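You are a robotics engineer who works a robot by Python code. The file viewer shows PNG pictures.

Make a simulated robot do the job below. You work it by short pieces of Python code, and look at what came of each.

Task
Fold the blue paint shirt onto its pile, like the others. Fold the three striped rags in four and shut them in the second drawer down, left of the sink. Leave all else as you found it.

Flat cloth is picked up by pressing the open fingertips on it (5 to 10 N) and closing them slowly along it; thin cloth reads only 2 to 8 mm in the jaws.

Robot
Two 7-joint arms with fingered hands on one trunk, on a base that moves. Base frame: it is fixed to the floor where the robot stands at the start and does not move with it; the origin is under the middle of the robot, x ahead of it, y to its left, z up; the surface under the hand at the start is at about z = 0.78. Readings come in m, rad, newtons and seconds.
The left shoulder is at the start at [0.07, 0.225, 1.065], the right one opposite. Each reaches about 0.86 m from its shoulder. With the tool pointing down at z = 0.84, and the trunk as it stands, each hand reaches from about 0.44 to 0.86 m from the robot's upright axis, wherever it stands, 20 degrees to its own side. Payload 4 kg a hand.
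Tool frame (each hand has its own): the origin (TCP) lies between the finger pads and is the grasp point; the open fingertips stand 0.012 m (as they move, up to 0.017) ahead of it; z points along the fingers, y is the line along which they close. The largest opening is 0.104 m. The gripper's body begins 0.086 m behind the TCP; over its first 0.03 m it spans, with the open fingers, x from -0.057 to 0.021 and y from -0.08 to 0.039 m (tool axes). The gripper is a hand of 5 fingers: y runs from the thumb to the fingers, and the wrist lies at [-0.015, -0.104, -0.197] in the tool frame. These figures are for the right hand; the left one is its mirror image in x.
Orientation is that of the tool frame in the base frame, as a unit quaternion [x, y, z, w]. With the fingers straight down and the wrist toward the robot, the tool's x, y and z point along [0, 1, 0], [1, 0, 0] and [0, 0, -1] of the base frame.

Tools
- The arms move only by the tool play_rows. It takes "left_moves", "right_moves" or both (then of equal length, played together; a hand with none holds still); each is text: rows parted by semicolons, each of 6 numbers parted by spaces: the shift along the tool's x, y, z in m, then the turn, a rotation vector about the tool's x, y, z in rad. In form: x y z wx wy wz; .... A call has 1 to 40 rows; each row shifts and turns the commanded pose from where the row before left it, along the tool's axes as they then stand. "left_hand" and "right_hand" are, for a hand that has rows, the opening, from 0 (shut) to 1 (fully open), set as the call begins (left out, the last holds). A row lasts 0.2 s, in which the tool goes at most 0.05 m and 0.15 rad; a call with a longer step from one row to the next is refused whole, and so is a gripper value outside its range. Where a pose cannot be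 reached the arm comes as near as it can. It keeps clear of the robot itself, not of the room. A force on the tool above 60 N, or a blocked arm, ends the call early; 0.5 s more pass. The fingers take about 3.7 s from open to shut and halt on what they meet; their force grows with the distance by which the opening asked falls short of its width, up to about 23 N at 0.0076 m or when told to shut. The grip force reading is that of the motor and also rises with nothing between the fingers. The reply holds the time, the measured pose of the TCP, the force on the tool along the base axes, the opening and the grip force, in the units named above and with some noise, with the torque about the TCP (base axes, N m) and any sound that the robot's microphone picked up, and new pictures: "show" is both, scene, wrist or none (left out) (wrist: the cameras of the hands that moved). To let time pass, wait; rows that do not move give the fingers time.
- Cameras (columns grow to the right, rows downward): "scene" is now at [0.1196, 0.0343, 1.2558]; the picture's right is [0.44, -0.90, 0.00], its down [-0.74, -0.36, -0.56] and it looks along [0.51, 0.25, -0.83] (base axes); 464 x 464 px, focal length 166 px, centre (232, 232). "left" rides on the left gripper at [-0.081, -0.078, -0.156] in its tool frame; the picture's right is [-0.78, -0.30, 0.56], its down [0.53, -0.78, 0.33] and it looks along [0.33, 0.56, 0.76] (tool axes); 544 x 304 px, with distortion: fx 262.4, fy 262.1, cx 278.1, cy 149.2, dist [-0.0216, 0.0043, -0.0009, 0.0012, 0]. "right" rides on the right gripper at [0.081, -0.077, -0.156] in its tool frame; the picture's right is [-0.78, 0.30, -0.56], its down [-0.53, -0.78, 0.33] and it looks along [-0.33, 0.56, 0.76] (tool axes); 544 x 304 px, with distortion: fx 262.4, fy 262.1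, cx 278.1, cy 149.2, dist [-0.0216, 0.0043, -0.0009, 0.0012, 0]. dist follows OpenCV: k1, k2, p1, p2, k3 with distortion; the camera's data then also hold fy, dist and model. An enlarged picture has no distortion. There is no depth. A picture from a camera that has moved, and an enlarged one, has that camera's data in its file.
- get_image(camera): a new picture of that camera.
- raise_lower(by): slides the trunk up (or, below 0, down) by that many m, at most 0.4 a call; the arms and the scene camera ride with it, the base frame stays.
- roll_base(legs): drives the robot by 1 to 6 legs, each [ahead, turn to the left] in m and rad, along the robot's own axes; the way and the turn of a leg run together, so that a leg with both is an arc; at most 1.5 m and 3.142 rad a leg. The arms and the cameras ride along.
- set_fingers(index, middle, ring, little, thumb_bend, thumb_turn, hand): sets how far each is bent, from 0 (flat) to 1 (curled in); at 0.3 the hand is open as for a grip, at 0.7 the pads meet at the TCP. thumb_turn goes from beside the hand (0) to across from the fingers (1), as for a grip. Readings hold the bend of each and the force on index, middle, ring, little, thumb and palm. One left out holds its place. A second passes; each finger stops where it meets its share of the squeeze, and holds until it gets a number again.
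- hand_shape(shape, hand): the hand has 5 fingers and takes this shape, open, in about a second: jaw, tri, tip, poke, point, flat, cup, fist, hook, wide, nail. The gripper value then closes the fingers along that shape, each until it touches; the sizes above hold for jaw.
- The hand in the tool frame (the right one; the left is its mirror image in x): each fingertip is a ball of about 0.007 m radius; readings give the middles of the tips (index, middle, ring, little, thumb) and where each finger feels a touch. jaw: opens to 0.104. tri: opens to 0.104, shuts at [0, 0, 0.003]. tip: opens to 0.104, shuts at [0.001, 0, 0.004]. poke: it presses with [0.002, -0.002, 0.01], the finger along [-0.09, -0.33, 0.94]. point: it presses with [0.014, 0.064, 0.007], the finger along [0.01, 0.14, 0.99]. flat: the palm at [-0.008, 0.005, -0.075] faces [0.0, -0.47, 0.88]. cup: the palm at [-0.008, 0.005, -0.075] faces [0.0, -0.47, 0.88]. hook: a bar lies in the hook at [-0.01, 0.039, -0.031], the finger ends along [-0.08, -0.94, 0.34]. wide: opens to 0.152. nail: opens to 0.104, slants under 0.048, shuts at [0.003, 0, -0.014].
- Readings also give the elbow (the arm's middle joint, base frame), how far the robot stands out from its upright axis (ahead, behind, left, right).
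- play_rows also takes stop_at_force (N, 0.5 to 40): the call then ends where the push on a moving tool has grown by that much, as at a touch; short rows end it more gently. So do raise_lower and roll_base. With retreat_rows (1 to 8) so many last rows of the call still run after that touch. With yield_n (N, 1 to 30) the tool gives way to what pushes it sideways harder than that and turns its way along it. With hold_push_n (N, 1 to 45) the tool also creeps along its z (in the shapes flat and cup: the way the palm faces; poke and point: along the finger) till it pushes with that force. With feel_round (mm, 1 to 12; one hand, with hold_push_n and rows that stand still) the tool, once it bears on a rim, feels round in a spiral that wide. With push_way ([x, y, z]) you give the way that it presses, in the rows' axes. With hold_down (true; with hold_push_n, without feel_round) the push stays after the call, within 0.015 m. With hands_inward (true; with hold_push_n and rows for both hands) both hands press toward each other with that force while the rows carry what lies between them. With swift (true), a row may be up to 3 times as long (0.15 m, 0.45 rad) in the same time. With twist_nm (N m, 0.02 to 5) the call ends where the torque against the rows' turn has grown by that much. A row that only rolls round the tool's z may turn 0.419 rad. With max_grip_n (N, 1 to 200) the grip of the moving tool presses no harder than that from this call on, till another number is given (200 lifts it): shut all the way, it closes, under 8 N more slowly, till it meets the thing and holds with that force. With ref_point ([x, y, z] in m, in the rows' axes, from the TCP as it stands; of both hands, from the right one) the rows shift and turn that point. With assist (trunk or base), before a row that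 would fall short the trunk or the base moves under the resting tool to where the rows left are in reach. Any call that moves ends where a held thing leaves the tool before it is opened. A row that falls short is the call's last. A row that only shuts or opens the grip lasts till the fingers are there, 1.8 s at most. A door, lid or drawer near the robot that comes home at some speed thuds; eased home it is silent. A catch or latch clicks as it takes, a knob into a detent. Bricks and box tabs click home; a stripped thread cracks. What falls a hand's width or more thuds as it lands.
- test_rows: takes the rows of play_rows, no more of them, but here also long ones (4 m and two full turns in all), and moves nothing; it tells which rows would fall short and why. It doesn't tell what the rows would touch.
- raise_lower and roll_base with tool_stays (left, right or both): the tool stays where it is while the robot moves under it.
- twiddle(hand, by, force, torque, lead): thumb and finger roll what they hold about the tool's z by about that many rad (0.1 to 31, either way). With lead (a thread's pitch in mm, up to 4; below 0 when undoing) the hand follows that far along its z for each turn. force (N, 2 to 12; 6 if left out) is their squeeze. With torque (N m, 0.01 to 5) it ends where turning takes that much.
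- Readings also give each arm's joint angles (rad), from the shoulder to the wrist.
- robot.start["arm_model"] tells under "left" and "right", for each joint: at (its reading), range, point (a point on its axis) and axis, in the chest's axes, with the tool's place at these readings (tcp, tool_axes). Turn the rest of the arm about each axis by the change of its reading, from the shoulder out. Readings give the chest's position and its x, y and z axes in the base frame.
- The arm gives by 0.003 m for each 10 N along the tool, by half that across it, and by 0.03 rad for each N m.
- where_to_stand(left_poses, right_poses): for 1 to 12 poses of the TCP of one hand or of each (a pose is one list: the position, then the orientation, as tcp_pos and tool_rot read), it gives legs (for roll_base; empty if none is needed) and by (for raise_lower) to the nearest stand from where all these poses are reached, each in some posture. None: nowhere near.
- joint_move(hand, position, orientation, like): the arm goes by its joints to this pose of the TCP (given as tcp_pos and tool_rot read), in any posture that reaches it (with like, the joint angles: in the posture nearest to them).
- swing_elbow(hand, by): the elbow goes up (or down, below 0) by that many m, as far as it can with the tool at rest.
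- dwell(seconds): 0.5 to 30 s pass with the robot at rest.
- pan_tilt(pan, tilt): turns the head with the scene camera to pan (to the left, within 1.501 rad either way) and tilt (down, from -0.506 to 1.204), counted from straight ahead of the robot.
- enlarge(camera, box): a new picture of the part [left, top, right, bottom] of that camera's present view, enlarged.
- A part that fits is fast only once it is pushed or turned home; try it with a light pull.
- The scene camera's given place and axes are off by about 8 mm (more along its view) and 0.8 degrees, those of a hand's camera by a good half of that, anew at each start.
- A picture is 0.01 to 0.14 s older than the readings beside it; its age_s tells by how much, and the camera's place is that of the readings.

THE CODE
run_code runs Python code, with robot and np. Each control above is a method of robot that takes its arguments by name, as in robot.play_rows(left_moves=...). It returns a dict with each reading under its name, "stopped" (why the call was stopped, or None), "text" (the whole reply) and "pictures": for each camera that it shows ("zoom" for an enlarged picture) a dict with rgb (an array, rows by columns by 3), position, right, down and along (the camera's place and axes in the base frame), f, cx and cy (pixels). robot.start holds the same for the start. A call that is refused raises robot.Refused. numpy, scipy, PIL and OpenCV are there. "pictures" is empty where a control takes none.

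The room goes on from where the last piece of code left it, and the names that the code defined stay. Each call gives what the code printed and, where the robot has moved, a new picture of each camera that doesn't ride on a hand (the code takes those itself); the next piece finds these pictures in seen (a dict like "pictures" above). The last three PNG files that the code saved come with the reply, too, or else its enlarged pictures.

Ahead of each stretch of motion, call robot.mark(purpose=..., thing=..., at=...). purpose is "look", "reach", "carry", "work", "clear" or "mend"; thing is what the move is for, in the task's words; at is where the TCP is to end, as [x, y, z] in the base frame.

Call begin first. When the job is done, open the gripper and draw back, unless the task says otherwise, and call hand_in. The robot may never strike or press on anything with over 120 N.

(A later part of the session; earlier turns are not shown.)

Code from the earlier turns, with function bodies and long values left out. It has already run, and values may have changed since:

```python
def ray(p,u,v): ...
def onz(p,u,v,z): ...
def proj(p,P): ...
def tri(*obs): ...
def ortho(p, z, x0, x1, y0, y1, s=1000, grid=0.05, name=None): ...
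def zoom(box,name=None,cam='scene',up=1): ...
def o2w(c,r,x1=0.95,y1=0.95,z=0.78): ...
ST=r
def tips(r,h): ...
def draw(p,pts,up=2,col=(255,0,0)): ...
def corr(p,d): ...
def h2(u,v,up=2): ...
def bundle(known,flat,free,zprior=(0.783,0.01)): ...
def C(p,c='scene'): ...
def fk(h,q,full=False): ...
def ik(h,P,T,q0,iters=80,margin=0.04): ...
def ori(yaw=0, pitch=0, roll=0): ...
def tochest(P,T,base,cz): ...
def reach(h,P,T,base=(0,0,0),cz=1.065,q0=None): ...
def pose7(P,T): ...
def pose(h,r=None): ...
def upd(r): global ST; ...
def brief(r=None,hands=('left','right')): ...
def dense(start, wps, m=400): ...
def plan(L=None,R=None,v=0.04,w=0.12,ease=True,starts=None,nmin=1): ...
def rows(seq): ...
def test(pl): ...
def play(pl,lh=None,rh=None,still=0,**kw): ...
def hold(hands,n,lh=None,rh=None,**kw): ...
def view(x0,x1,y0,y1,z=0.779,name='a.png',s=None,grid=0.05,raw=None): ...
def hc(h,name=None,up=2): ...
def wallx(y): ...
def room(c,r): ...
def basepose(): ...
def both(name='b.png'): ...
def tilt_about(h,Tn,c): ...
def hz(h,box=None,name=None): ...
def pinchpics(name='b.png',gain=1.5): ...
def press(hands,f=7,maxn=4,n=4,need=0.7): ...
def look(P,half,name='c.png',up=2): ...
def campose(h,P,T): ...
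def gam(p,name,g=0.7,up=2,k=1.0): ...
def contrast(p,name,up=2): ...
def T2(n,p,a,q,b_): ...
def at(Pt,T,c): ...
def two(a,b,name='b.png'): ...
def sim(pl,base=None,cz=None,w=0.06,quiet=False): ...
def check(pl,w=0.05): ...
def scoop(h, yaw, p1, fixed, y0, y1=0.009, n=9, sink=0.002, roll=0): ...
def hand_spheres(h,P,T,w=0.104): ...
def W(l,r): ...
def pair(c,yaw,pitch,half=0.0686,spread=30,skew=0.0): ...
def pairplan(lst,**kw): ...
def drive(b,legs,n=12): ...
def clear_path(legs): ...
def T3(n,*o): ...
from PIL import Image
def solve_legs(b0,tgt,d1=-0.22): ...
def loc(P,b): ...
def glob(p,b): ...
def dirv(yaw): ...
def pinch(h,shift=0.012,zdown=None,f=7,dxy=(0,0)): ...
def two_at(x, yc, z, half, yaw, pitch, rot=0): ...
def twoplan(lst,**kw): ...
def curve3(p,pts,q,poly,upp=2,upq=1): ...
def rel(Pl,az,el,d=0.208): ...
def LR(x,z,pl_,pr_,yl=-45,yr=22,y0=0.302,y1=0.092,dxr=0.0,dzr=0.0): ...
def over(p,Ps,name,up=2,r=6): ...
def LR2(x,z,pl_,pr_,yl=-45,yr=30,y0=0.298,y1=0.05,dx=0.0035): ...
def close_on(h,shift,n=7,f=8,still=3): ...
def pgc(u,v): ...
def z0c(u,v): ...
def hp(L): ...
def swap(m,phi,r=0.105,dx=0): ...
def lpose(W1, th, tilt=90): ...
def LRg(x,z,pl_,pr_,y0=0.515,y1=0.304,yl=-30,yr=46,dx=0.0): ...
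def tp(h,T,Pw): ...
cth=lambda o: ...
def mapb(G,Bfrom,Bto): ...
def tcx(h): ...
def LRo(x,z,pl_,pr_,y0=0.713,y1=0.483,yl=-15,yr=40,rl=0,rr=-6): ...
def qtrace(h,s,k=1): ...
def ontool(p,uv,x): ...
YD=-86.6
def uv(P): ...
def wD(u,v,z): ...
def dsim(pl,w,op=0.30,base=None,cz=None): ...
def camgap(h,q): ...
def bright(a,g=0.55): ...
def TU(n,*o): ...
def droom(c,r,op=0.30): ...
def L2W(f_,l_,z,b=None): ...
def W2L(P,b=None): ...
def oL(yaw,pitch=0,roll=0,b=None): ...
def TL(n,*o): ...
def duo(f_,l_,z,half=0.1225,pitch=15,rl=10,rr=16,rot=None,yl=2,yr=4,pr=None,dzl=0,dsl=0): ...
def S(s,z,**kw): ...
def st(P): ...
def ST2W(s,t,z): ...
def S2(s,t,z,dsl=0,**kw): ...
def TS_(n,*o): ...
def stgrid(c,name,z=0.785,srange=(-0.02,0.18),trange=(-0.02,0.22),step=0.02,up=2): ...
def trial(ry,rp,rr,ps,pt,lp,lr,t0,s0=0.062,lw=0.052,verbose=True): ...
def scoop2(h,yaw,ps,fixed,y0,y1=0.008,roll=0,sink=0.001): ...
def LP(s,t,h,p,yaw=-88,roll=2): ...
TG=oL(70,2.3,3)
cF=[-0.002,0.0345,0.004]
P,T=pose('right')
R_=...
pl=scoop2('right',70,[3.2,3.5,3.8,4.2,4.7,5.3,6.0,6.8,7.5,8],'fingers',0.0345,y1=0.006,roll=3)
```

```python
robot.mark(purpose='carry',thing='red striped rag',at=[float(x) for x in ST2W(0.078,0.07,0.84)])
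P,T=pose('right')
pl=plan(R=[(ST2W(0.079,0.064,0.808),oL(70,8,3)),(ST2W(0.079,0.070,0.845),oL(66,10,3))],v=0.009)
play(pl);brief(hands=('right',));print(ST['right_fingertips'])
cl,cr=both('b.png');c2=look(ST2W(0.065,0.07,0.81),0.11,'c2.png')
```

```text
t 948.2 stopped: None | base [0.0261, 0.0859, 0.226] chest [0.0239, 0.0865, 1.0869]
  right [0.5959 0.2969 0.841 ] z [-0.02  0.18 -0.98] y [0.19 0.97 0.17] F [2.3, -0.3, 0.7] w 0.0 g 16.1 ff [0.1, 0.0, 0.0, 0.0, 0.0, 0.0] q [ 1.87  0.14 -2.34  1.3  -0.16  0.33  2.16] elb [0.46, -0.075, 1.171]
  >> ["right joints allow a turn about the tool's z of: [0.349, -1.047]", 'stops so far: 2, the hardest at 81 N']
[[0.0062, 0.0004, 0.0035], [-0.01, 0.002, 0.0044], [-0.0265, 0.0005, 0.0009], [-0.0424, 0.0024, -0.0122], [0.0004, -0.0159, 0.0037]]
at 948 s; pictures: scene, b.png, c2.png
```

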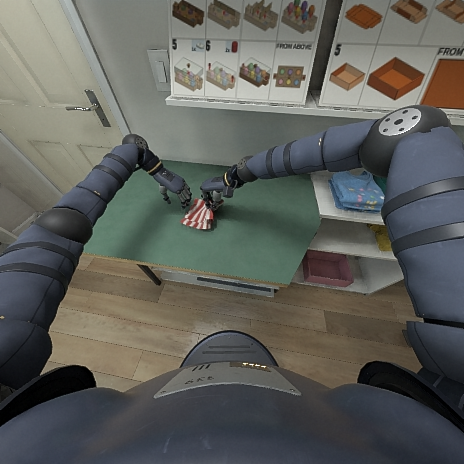

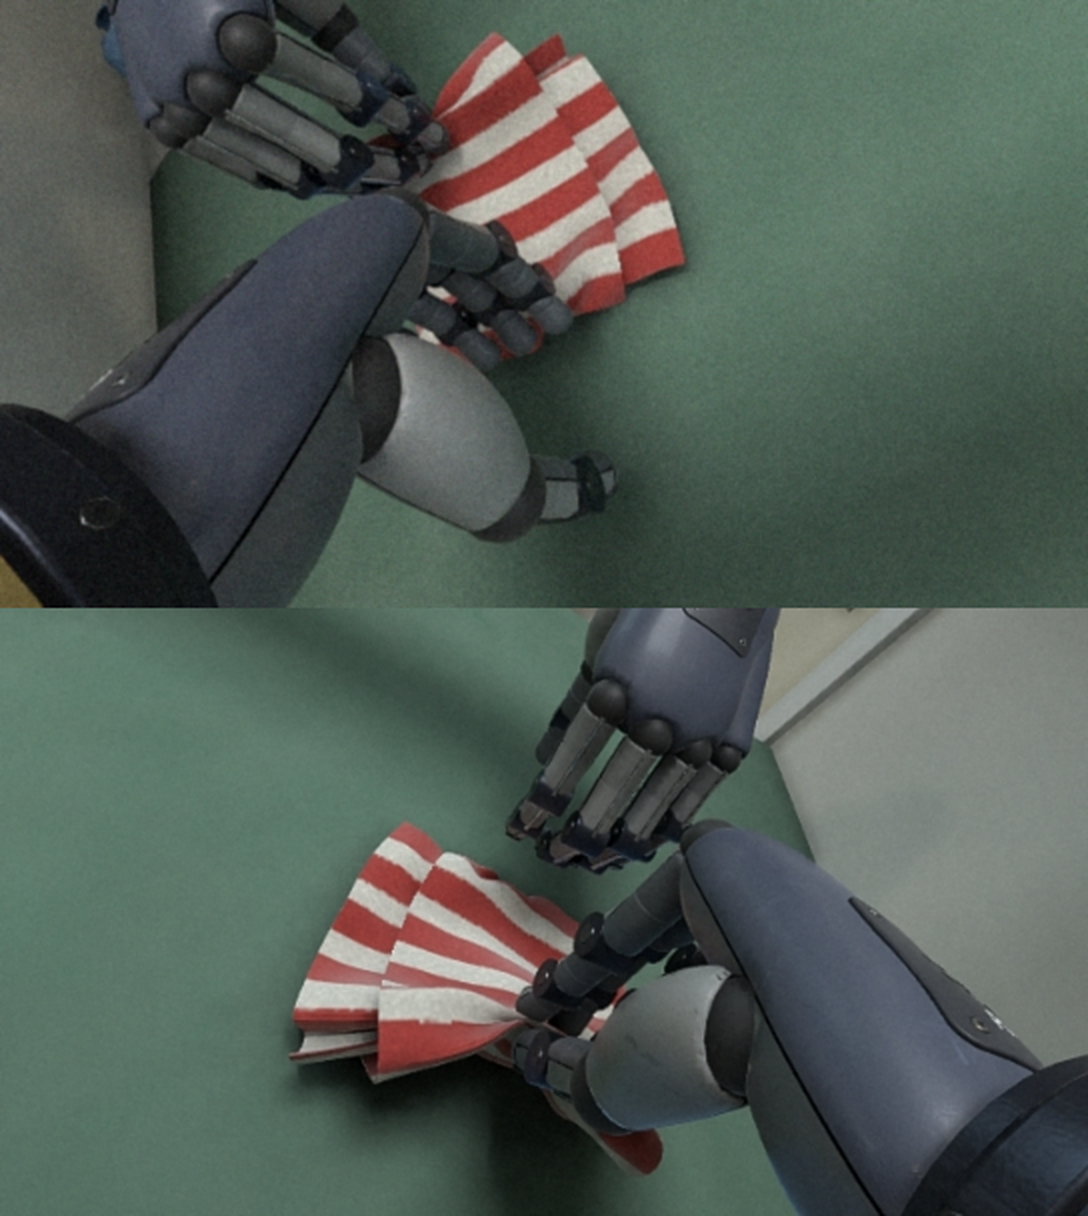

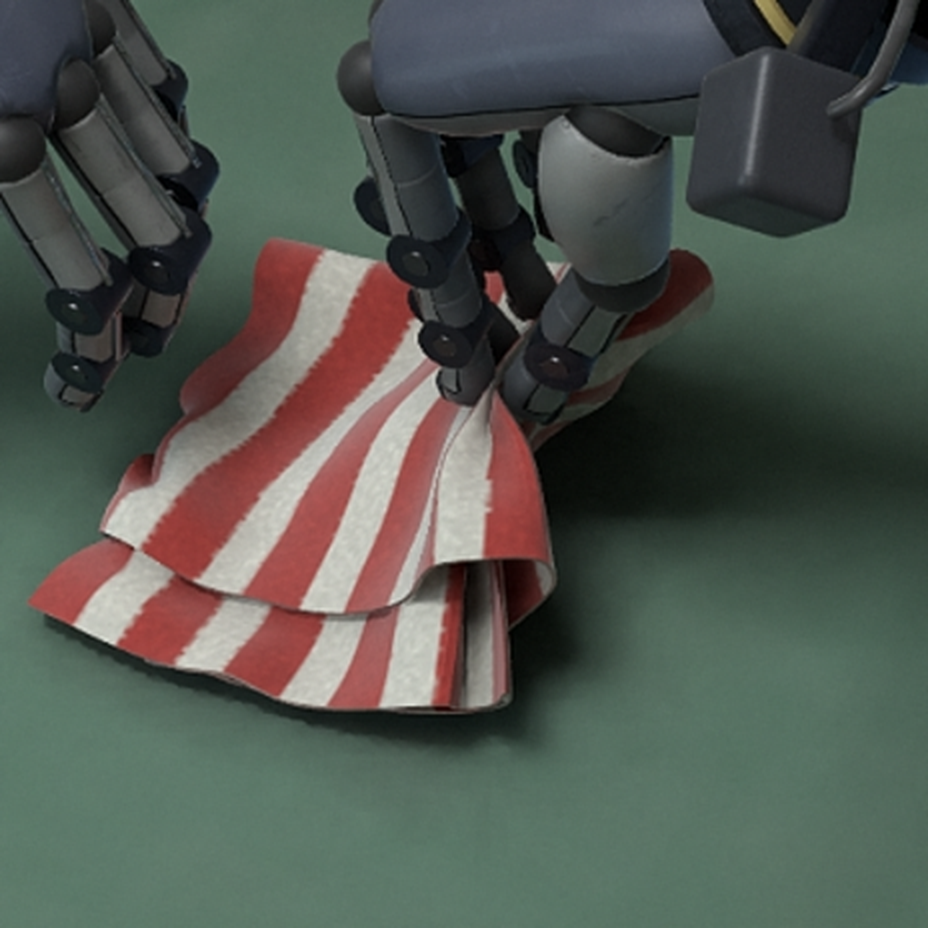

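```python
R_=[(ST2W(0.077,0.082,0.872),oL(58,12,2)),(ST2W(0.072,0.092,0.897),oL(48,14,1))]
L_=[(ST2W(0.05,0.235,0.875),oL(-92,0,2)),(L2W(0.60,0.30,0.915),oL(-70,6,1))]
pl=plan(L=L_,R=R_,v=0.022,w=0.085)
print(W2L(pose('left')[0]),W2L(R_[-1][0]))
ok=check(pl,w=W(0.046,0.0));qtrace('right',pl['right'],2)
if ok:
    robot.mark(purpose='carry',thing='red striped rag',at=[float(x) for x in R_[-1][0]])
    play(pl);brief()
    cl,cr=both('b.png');c2=look(ST2W(0.065,0.09,0.84),0.11,'c2.png')
```

```text
[0.6317 0.2099 0.8271] [0.6069 0.0982 0.897 ]
left err 0.0001 at 3/10 {'wall': (0.326, 0, 11), 'shelf': (0.132, 0, 11), 'tips': (0.031, 0, 0), 'table': (0.063, 0, 4)} q end [ 1.11  0.86 -0.72  1.29  1.73 -1.47 -0.93]
right err 0.0002 at 10/10 {'wall': (0.323, 0, 7), 'shelf': (0.162, 10, 7), 'tips': (0.046, 0, 3), 'table': (0.088, 0, 4)} q end [ 2.14 -0.02 -2.51  1.51  0.03 -0.03  2.46]
hands apart 0.042 at row 0 (4,4)
10 rows: ['every row is in reach']
0 [0.596 0.297 0.841] 0.0 [ 1.87  0.13 -2.34  1.3  -0.16  0.33  2.16]
2 [0.597 0.302 0.856] 0.0 [ 1.93  0.12 -2.37  1.34 -0.13  0.25  2.23]
4 [0.597 0.309 0.872] 0.0 [ 2.    0.09 -2.41  1.4  -0.1   0.16  2.3 ]
6 [0.597 0.313 0.884] 0.0 [ 2.06  0.05 -2.45  1.44 -0.05  0.08  2.37]
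8 [0.595 0.317 0.893] 0.0 [ 2.11  0.01 -2.49  1.48 -0.    0.01  2.43]
10 [0.593 0.319 0.897] 0.0 [ 2.14 -0.02 -2.51  1.51  0.03 -0.03  2.46]
t 950.9 stopped: None | base [0.0261, 0.0859, 0.226] chest [0.0238, 0.0867, 1.0869]
  left [0.5399 0.5149 0.9147] z [ 0.08 -0.08 -0.99] y [ 0.54 -0.83  0.11] F [0.4, -2.2, 1.2] w 0.0461 g 0.0 ff [0.0, 0.0, 0.1, 0.1, 0.0, 0.0] q [ 1.09  0.86 -0.69  1.3   1.72 -1.48 -0.92] elb [0.189, 0.603, 0.996]
  right [0.5937 0.319  0.8969] z [ 0.1   0.22 -0.97] y [0.47 0.85 0.24] F [1.6, -0.4, 0.1] w 0.0 g 15.9 ff [0.0, 0.0, 0.1, 0.0, 0.1, 0.1] q [ 2.15 -0.02 -2.52  1.5   0.04 -0.03  2.45] elb [0.416, -0.034, 1.253]
  >> ["left joints allow a turn about the tool's z of: [1.047, -4.014]", "right joints allow a turn about the tool's z of: [0.0, -1.571]", 'stops so far: 2, the hardest at 81 N']
at 952 s; pictures: scene, b.png, c2.png
```

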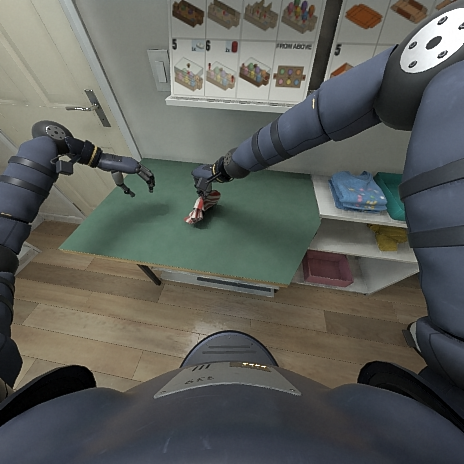

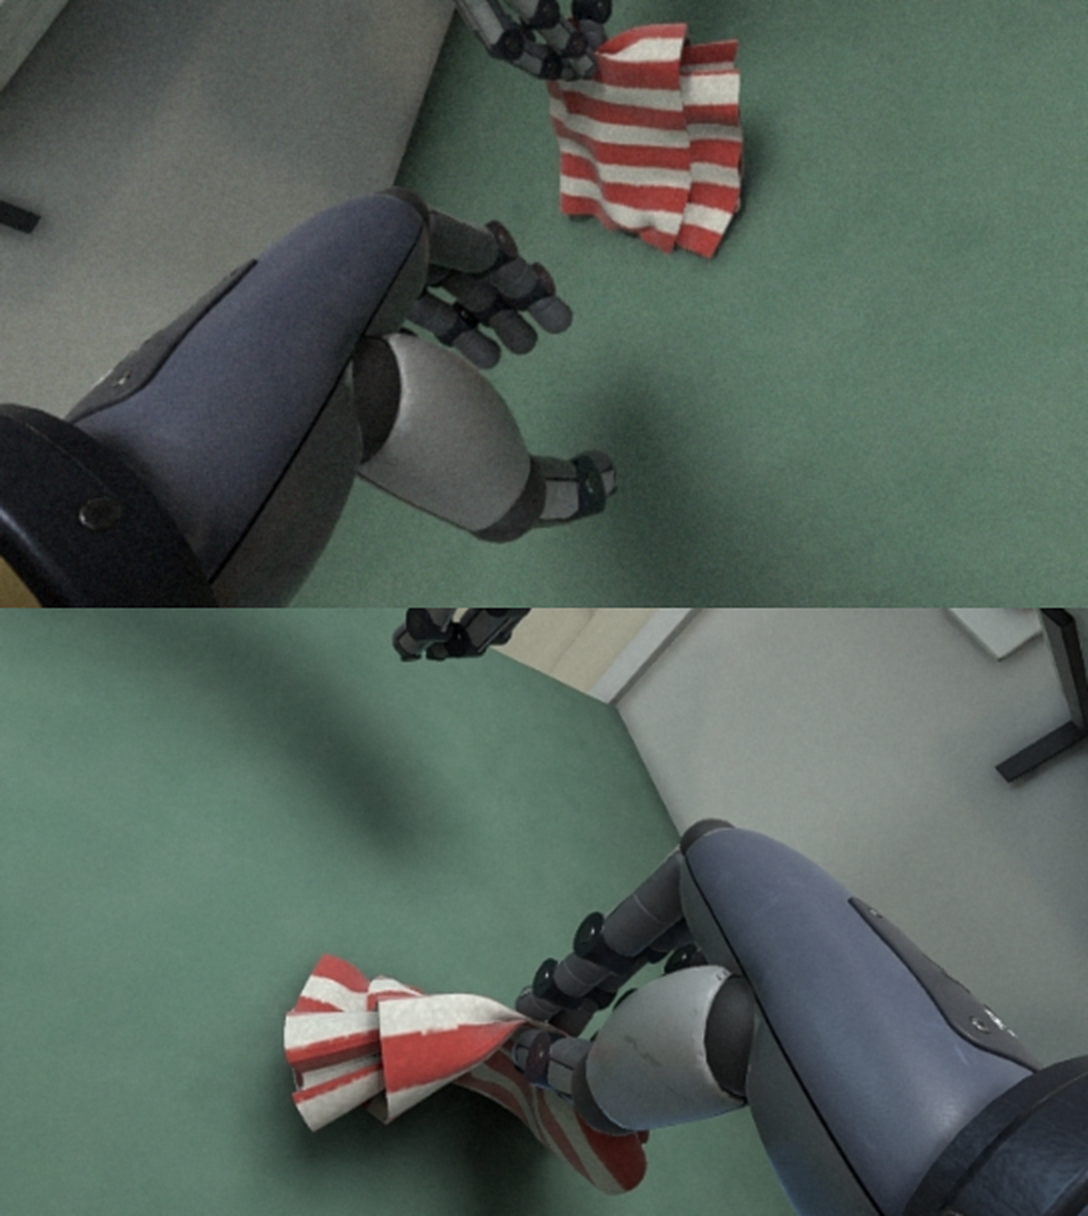

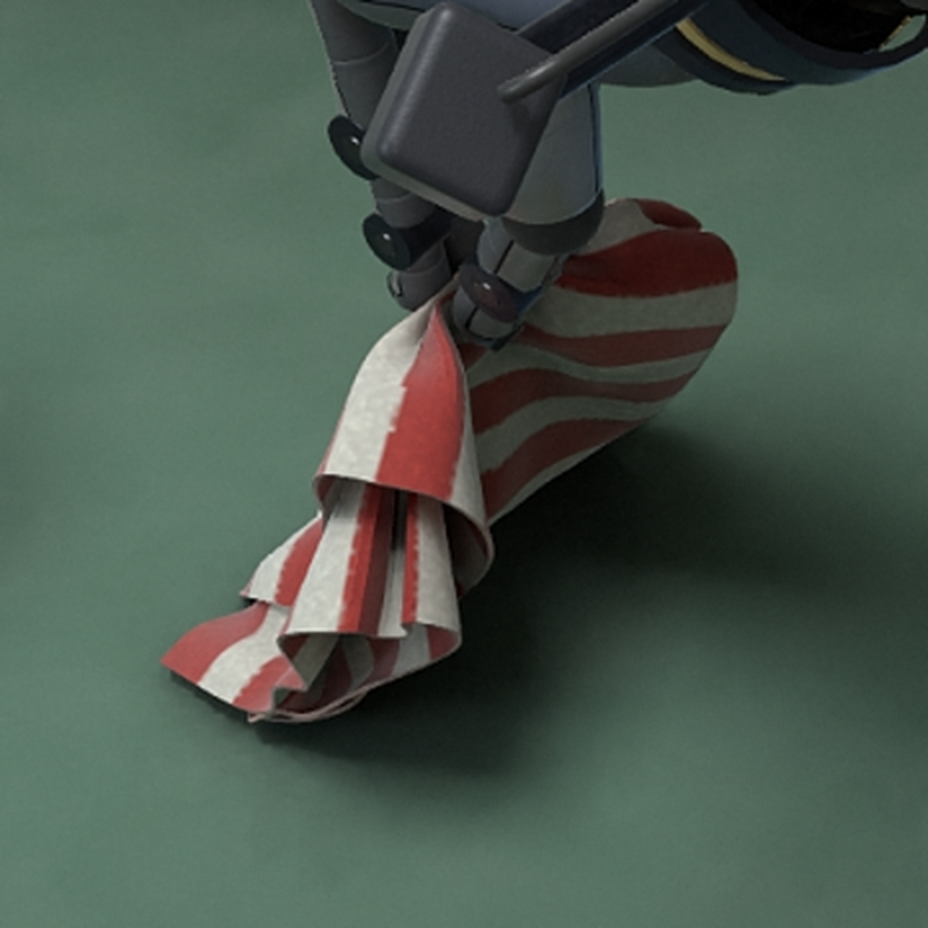

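```python
R_=[(L2W(0.595,0.055,0.925),oL(40,16,1)),(L2W(0.57,-0.06,0.96),oL(22,18,0)),(L2W(0.55,-0.165,0.972),oL(3,18,0))]
L_=[(L2W(0.575,0.295,0.94),oL(-55,9,0)),(L2W(0.545,0.26,0.965),oL(-30,13,0)),(L2W(0.53,0.22,0.975),oL(-8,16,0))]
pl=plan(L=L_,R=R_,v=0.024,w=0.09)
ok=check(pl,w=W(0.046,0.0));qtrace('right',pl['right'],2)
if ok:
    robot.mark(purpose='carry',thing='red striped rag',at=[float(x) for x in R_[-1][0]])
    play(pl);brief()
    cl,cr=both('b.png');c2=look(pose('right')[0]-[0,0,0.06],0.12,'c2.png')
```

```text
left err 0.0002 at 10/14 {'wall': (0.367, 0, 5), 'shelf': (0.188, 0, 7), 'tips': (0.118, 0, 3), 'table': (0.16, 0, 4)} q end [ 1.01  1.01 -0.72  2.24  0.83 -1.43  0.84]
right err 0.0002 at 4/14 {'wall': (0.332, 0, 5), 'shelf': (0.155, 5, 7), 'tips': (0.101, 0, 3), 'table': (0.144, 0, 8)} q end [ 2.49  0.62 -2.53  2.2   0.8  -0.82  1.87]
hands apart 0.116 at row 0 (4,4)
14 rows: ['every row is in reach']
0 [0.594 0.319 0.897] 0.0 [ 2.15 -0.02 -2.52  1.5   0.05 -0.03  2.45]
2 [0.592 0.298 0.912] 0.0 [ 2.21  0.02 -2.53  1.61  0.22 -0.11  2.32]
4 [0.591 0.263 0.93 ] 0.0 [ 2.29  0.1  -2.53  1.75  0.39 -0.22  2.2 ]
6 [0.592 0.218 0.945] 0.0 [ 2.36  0.2  -2.53  1.89  0.54 -0.35  2.08]
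8 [0.592 0.172 0.957] 0.0 [ 2.41  0.32 -2.53  2.    0.62 -0.47  2.  ]
10 [0.594 0.125 0.965] 0.0 [ 2.45  0.44 -2.53  2.1   0.71 -0.6   1.94]
12 [0.595 0.078 0.97 ] 0.0 [ 2.48  0.55 -2.53  2.17  0.78 -0.74  1.89]
14 [0.597 0.05  0.972] 0.0 [ 2.49  0.62 -2.53  2.2   0.8  -0.82  1.87]
t 955.3 stopped: None | base [0.0261, 0.0859, 0.226] chest [0.0239, 0.0866, 1.0861]
  left [0.4914 0.4203 0.9758] z [ 0.28  0.02 -0.96] y [0.96 0.09 0.28] F [-0.4, -0.1, 0.7] w 0.0461 g 0.0 ff [0.0, 0.1, 0.0, 0.1, 0.0, 0.1] q [ 1.03  1.01 -0.74  2.24  0.84 -1.42  0.85] elb [0.142, 0.625, 1.003]
  right [0.5975 0.0495 0.9712] z [ 0.3   0.09 -0.95] y [0.91 0.27 0.31] F [3.2, 0.2, -0.3] w 0.0 g 15.9 ff [0.0, 0.0, 0.0, 0.0, 0.0, 0.0] q [ 2.47  0.65 -2.5   2.2   0.81 -0.84  1.83] elb [0.362, -0.262, 1.287]
  >> ["left joints allow a turn about the tool's z of: [3.84, -1.92]", "right joints allow a turn about the tool's z of: [2.094, -0.524]", 'stops so far: 2, the hardest at 81 N']
at 956 s; pictures: scene, b.png, c2.png
```

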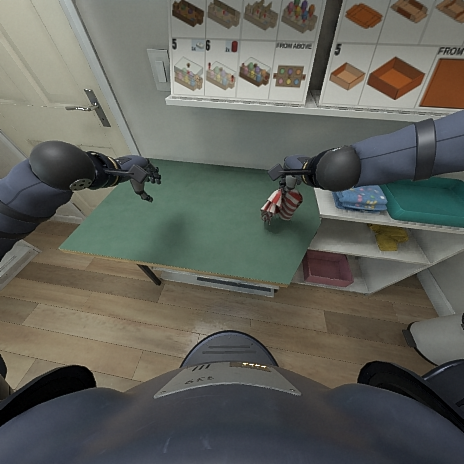

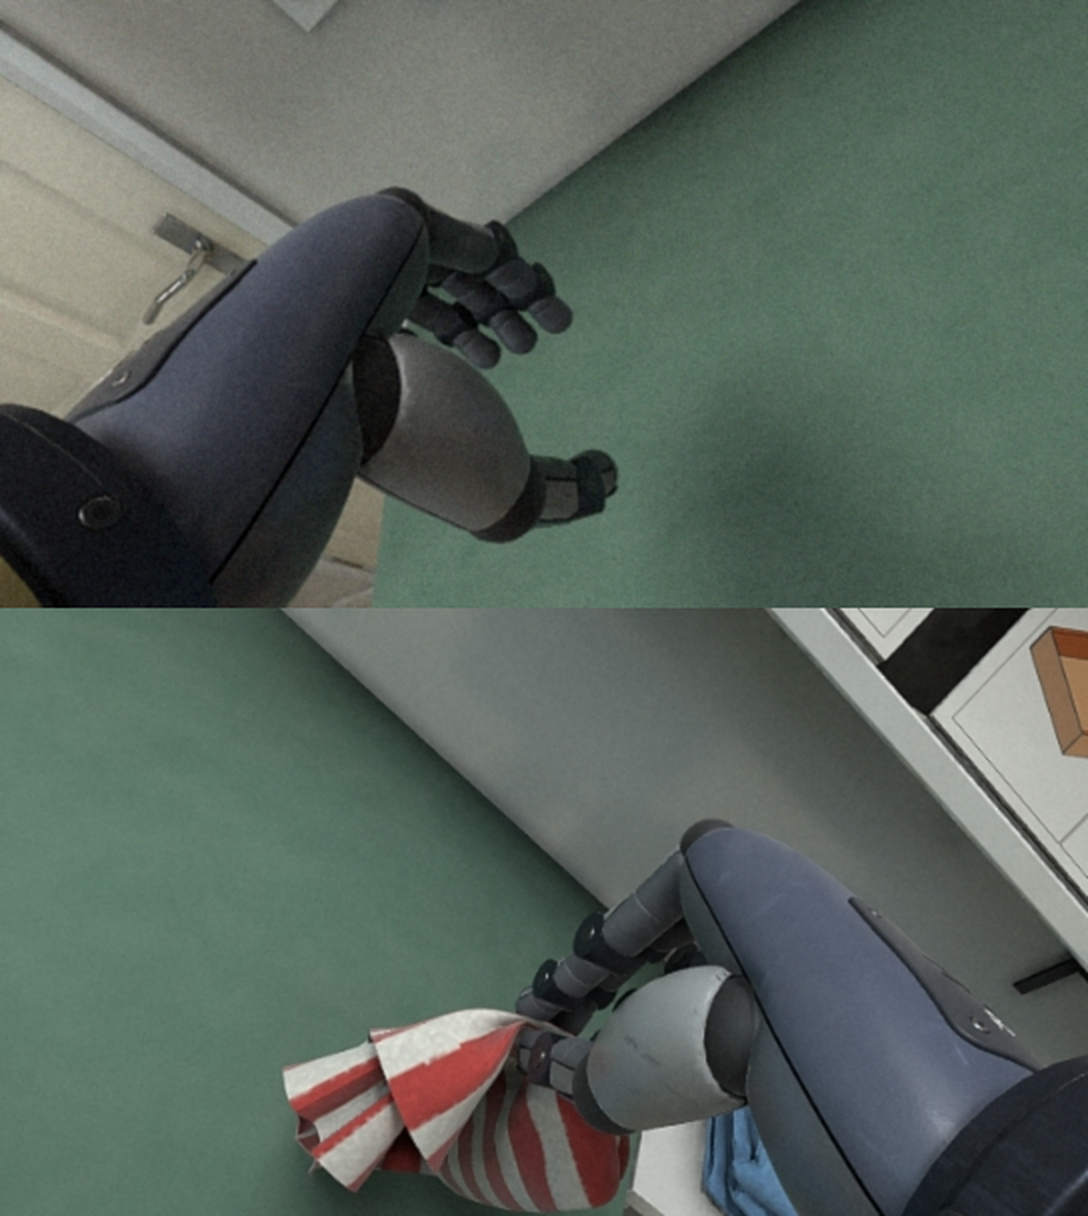

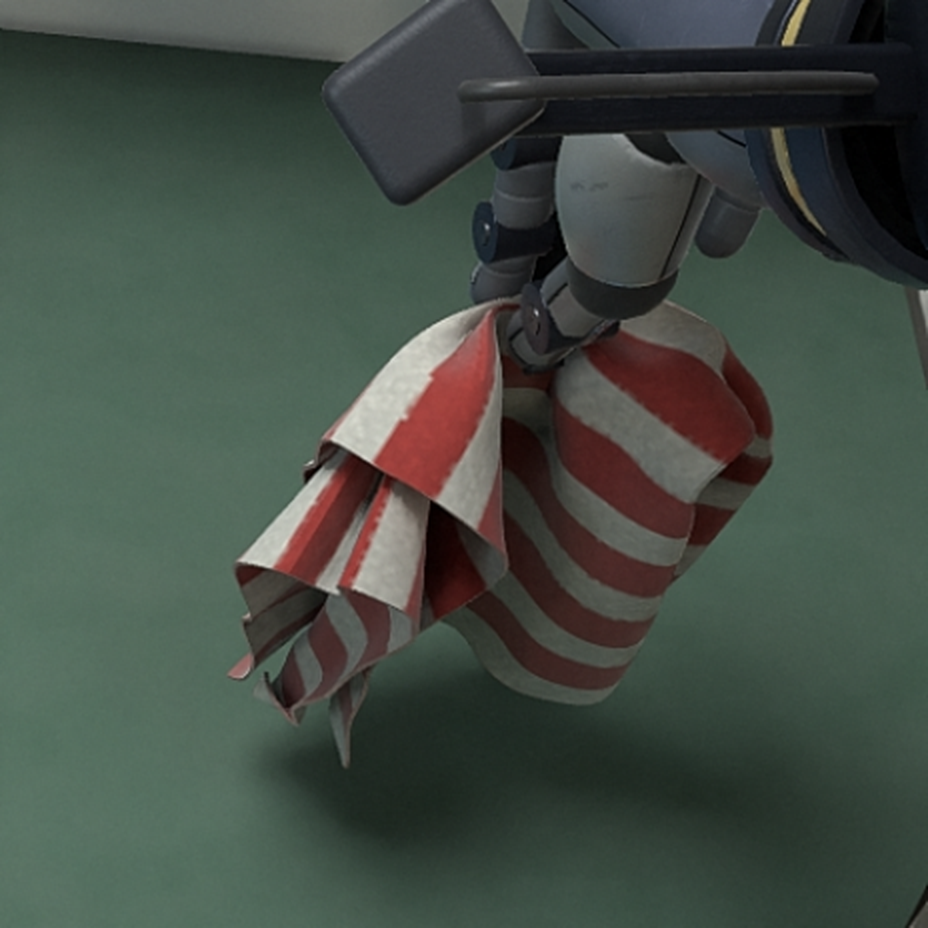

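```python
B=np.array(ST['robot x, y, heading']);legs=[[-0.25,0],[0,float(np.radians(YD)-B[2])]]
tr=drive(B,legs,n=10);mn={}
for b in tr:
    for h in ('left','right'):
        G=mapb(pose(h),B,b);e=glob(loc(ST[h+'_elbow'],B),b)
        S_=hand_spheres(h,*G,0.046)+[(np.array([e[0],e[1],ST[h+'_elbow'][2]]),0.06)]+([(G[0]-[0,0,0.08],0.07)] if h=='right' else [])
        for c,r in S_:
            for k,d in {**room(c,r),**droom(c,r,0.305)}.items(): mn[k]=min(mn.get(k,9),round(float(d),3))
print(mn,tr[-1]);PE=mapb(pose('right'),B,tr[-1])[0];print(uv(PE))
if min(mn.values())>0.03:
    robot.mark(purpose='carry',thing='red striped rag',at=[float(x) for x in PE])
    upd(robot.roll_base(legs=legs));brief()
    aL,aR=both('b.png');sD=look(wD(0,-0.15,0.70),0.36,'c.png')
```

```text
{'wall': 0.333, 'shelf': 0.16, 'table': 0.04, 'cab': 0.148, 'counter': 0.118, 'bar1': 0.133, 'panel': 0.093, 'walls': 0.108} [-0.2175  0.0299 -1.5115]
[-0.2005 -0.2112  0.9712]
t 962.3 stopped: None | base [-0.2196, 0.0325, -1.521] chest [-0.2195, 0.0301, 1.0862]
  left [ 0.0286 -0.4878  0.9756] z [-0.03 -0.27 -0.96] y [-0.08 -0.96  0.27] F [-1.9, 0.3, 2.1] w 0.0461 g 0.1 ff [0.1, 0.0, 0.1, 0.3, 0.0, 0.0] q [ 1.03  1.02 -0.74  2.24  0.84 -1.42  0.85] elb [0.29, -0.179, 1.003]
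  right [-0.3555 -0.5282  0.9713] z [ 0.03 -0.31 -0.95] y [ 0.1  -0.95  0.31] F [1.1, -2.0, 2.2] w 0.0 g 15.8 ff [0.1, 0.1, 0.0, 0.0, 0.0, 0.0] q [ 2.47  0.65 -2.5   2.2   0.81 -0.85  1.84] elb [-0.621, -0.243, 1.287]
  >> ['stops so far: 2, the hardest at 81 N']
at 963 s; pictures: scene, b.png, c.png
```

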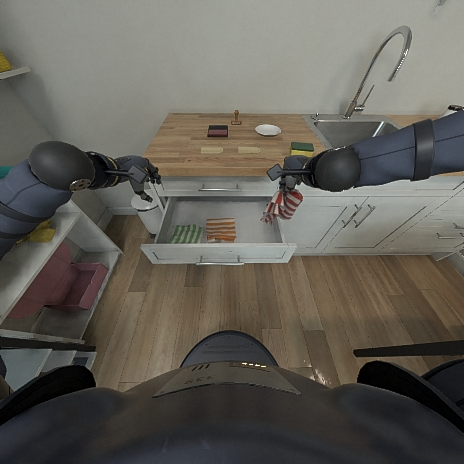

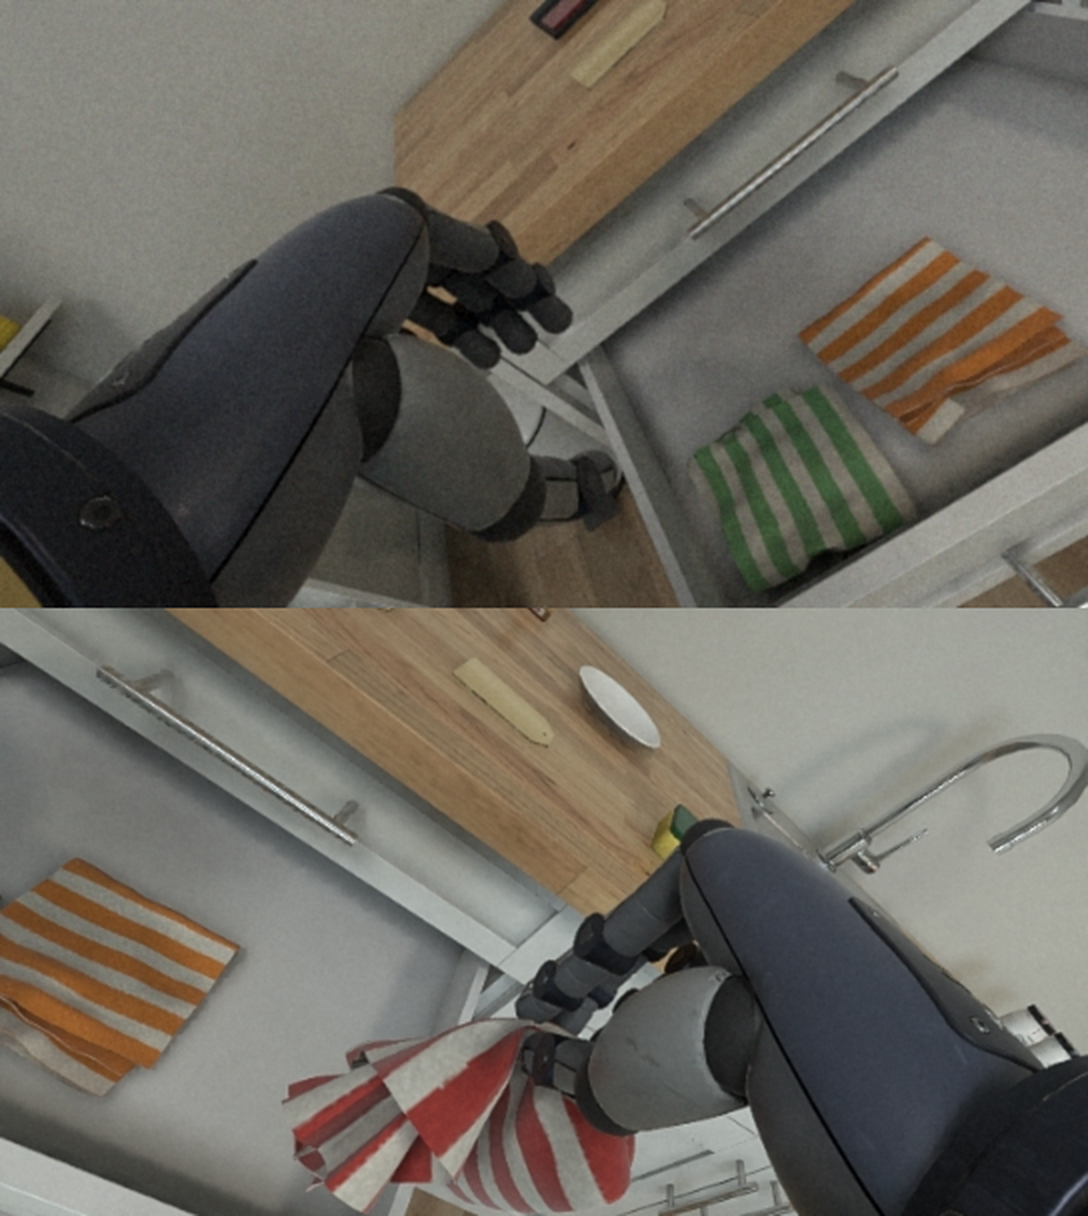

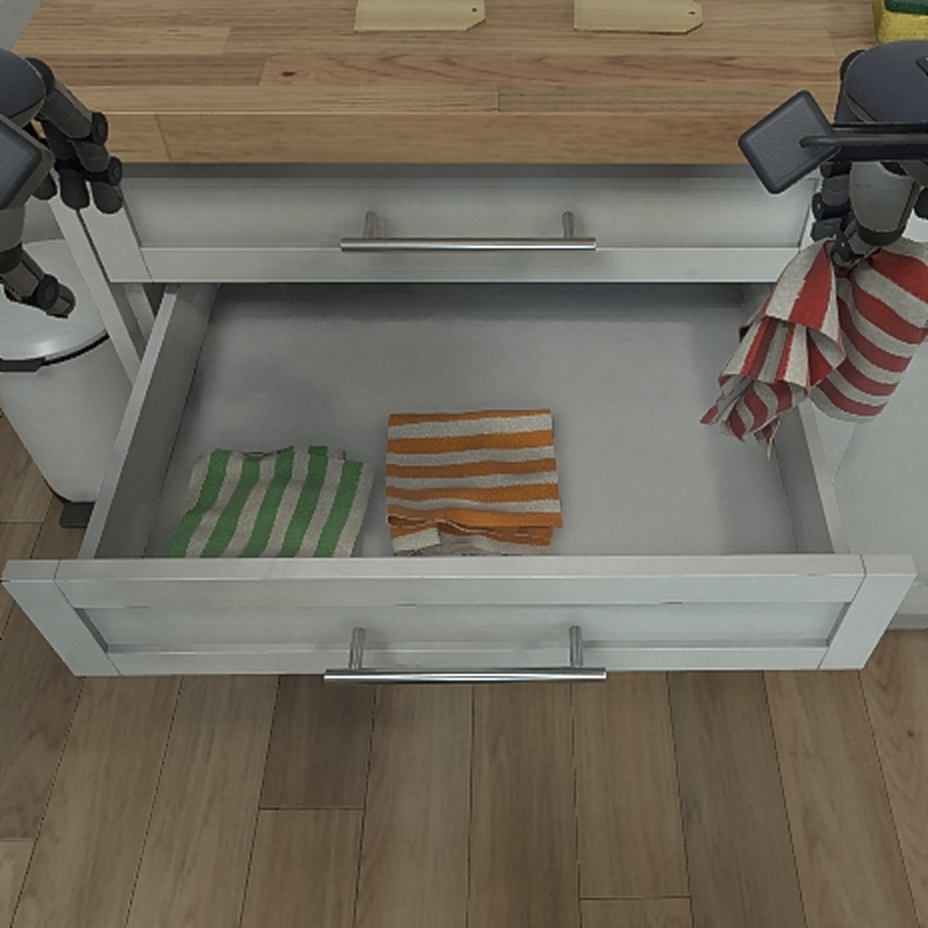

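```python
TU('bar1 L',(sD,(341,244)),(aL,(692,235)),(aR,(100,672-608)))
TU('bar1 R',(sD,(596,243)),(aL,(896,71)),(aR,(355,839-608)))
TU('orange far L',(sD,(390,410)),(aL,(801,334)),(aR,(75,858-608)))
TU('orange far R',(sD,(550,408)),(aL,(925,238)),(aR,(240,946-608)))
TU('orange near R',(sD,(563,526)),(aL,(1062,316)),(aR,(152,1068-608)))
for n,q,z in (('panel TL',(5,561),0.728),('panel TR',(912,555),0.728),('barL',(325,677),0.653),('barR',(606,675),0.653),('rwall top in',(833,553),0.71),('rwall foot',(797,552),0.62),('lwall top in',(95,557),0.71)):
    print(n,uv(onz(sD,*h2(*q),z)))
sR=look(pose('right')[0]-[0,0,0.06],0.12,'d.png')
print(uv(pose('right')[0]))
zr=hz('right',[120,160,340,304],'e.png');Image.open('e.png').resize((1088,608),Image.LANCZOS).save('e.png')
```

```text
bar1 L [ 0.0979 -0.0012  0.7965] [0.0009, 0.0012, 0.0004]
bar1 R [-0.1015  0.004   0.7934] [0.0023, 0.0016, 0.003]
orange far L [ 0.0755 -0.028   0.6315] [0.0006, 0.0007, 0.0004]
orange far R [-0.0686 -0.0185  0.6247] [0.0023, 0.0007, 0.0018]
orange near R [-0.0783 -0.1395  0.6072] [0.0014, 0.0009, 0.0011]
panel TL [ 0.3089 -0.2531  0.728 ]
panel TR [-0.3133 -0.2533  0.728 ]
barL [ 0.098  -0.3044  0.653 ]
barR [-0.1029 -0.3049  0.653 ]
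rwall top in [-0.2656 -0.2392  0.71  ]
rwall foot [-0.271 -0.178  0.62 ]
lwall top in [ 0.2582 -0.2383  0.71  ]
[-0.2078 -0.211   0.9713]
at 963 s; pictures: d.png, e.png
```

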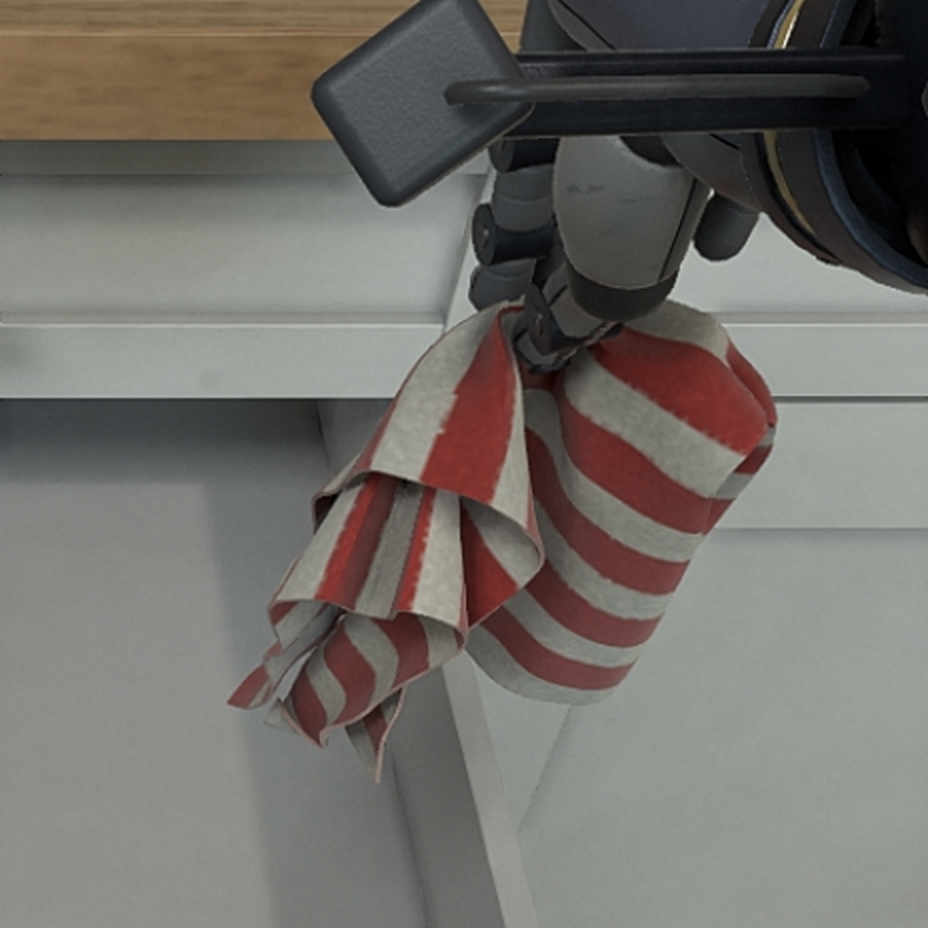

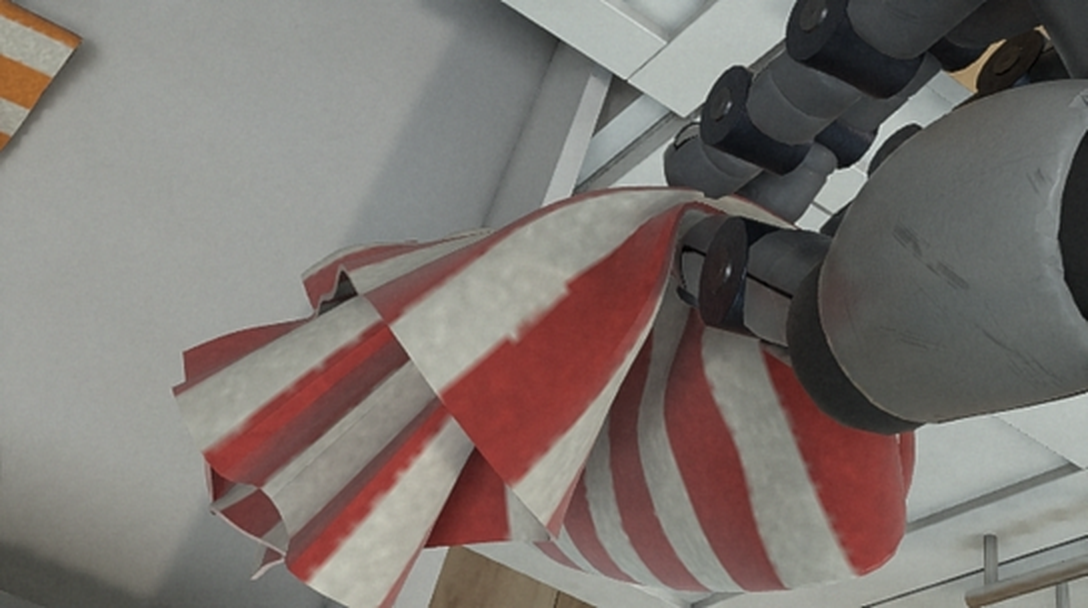

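```python
uR=-0.169
wp1=[(wD(uR-0.012,-0.105,0.895),ori(YD+1,22)),(wD(uR,-0.040,0.815),ori(YD,28)),(wD(uR,-0.022,0.780),ori(YD,29))]
pl=plan(R=wp1,v=0.03)
wp2=[(wD(uR,-0.028,0.752),ori(YD,26)),(wD(uR,-0.055,0.727),ori(YD,19)),(wD(uR,-0.097,0.693),ori(YD,8)),(wD(uR,-0.130,0.658),ori(YD,-3)),(wD(uR,-0.143,0.640),ori(YD,-9))]
pl2=plan(R=wp2,v=0.018,w=0.08,starts={'right':pl['right'][-1]})
full={'right':pl['right']+pl2['right'][1:]}
ok=dsim(full,0.01,op=0.305);qtrace('right',full['right'],3)
t_=robot.test_rows(right_moves='; '.join(rows(full['right'])))['text'];print(t_)
if ok and 'every row' in t_:
    robot.mark(purpose='carry',thing='red striped rag',at=[float(x) for x in wp2[-1][0]])
    play(pl);brief(hands=('right',))
    aL,aR=both('b.png');sR=look(wD(uR,-0.05,0.70),0.15,'d.png')
```

```text
right drawer room {'cab': (0.024, 12, 4), 'counter': (0.01, 9, 4), 'bar1': (0.05, 13, 4), 'panel': (0.027, 23, 8), 'walls': (0.026, 23, 7)}
0 [-0.356 -0.528  0.971] 0.0 [ 2.47  0.65 -2.5   2.2   0.81 -0.85  1.84]
3 [-0.336 -0.586  0.934] 0.0 [ 2.26  0.55 -2.46  2.01  0.67 -0.84  1.93]
6 [-0.318 -0.648  0.879] 0.0 [ 2.01  0.44 -2.42  1.75  0.5  -0.82  2.03]
9 [-0.306 -0.699  0.811] 0.0 [ 1.76  0.35 -2.38  1.48  0.28 -0.82  2.15]
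12 [-0.306 -0.714  0.771] 0.0 [ 1.65  0.31 -2.38  1.34  0.21 -0.78  2.19]
15 [-0.307 -0.684  0.729] 0.0 [ 1.64  0.29 -2.42  1.36  0.36 -0.71  2.12]
18 [-0.31  -0.642  0.695] 0.0 [ 1.66  0.27 -2.48  1.39  0.59 -0.63  2.01]
21 [-0.312 -0.606  0.656] 0.0 [ 1.64  0.23 -2.53  1.34  0.96 -0.52  1.74]
23 [-0.313 -0.594  0.64 ] 0.0 [ 1.61  0.21 -2.53  1.28  1.19 -0.5   1.53]
every row is in reach
right fingertips at the last pose, as now bent (base frame): [[-0.307, -0.592, 0.637], [-0.322, -0.596, 0.635], [-0.34, -0.595, 0.639], [-0.355, -0.6, 0.652], [-0.317, -0.58, 0.639]]
t 965.5 stopped: None | base [-0.2196, 0.0325, -1.519] chest [-0.2198, 0.03, 1.0863]
  right [-0.3051 -0.7145  0.78  ] z [ 0.03 -0.49 -0.87] y [ 0.06 -0.87  0.49] F [-1.4, 0.2, 1.7] w 0.0 g 16.4 ff [0.0, 0.0, 0.0, 0.0, 0.1, 0.1] q [ 1.55  0.4  -2.15  1.36  0.17 -0.82  1.98] elb [-0.538, -0.367, 1.069]
  >> ["right joints allow a turn about the tool's z of: [1.92, -2.094]", 'stops so far: 2, the hardest at 81 N']
at 966 s; pictures: scene, b.png, d.png
```

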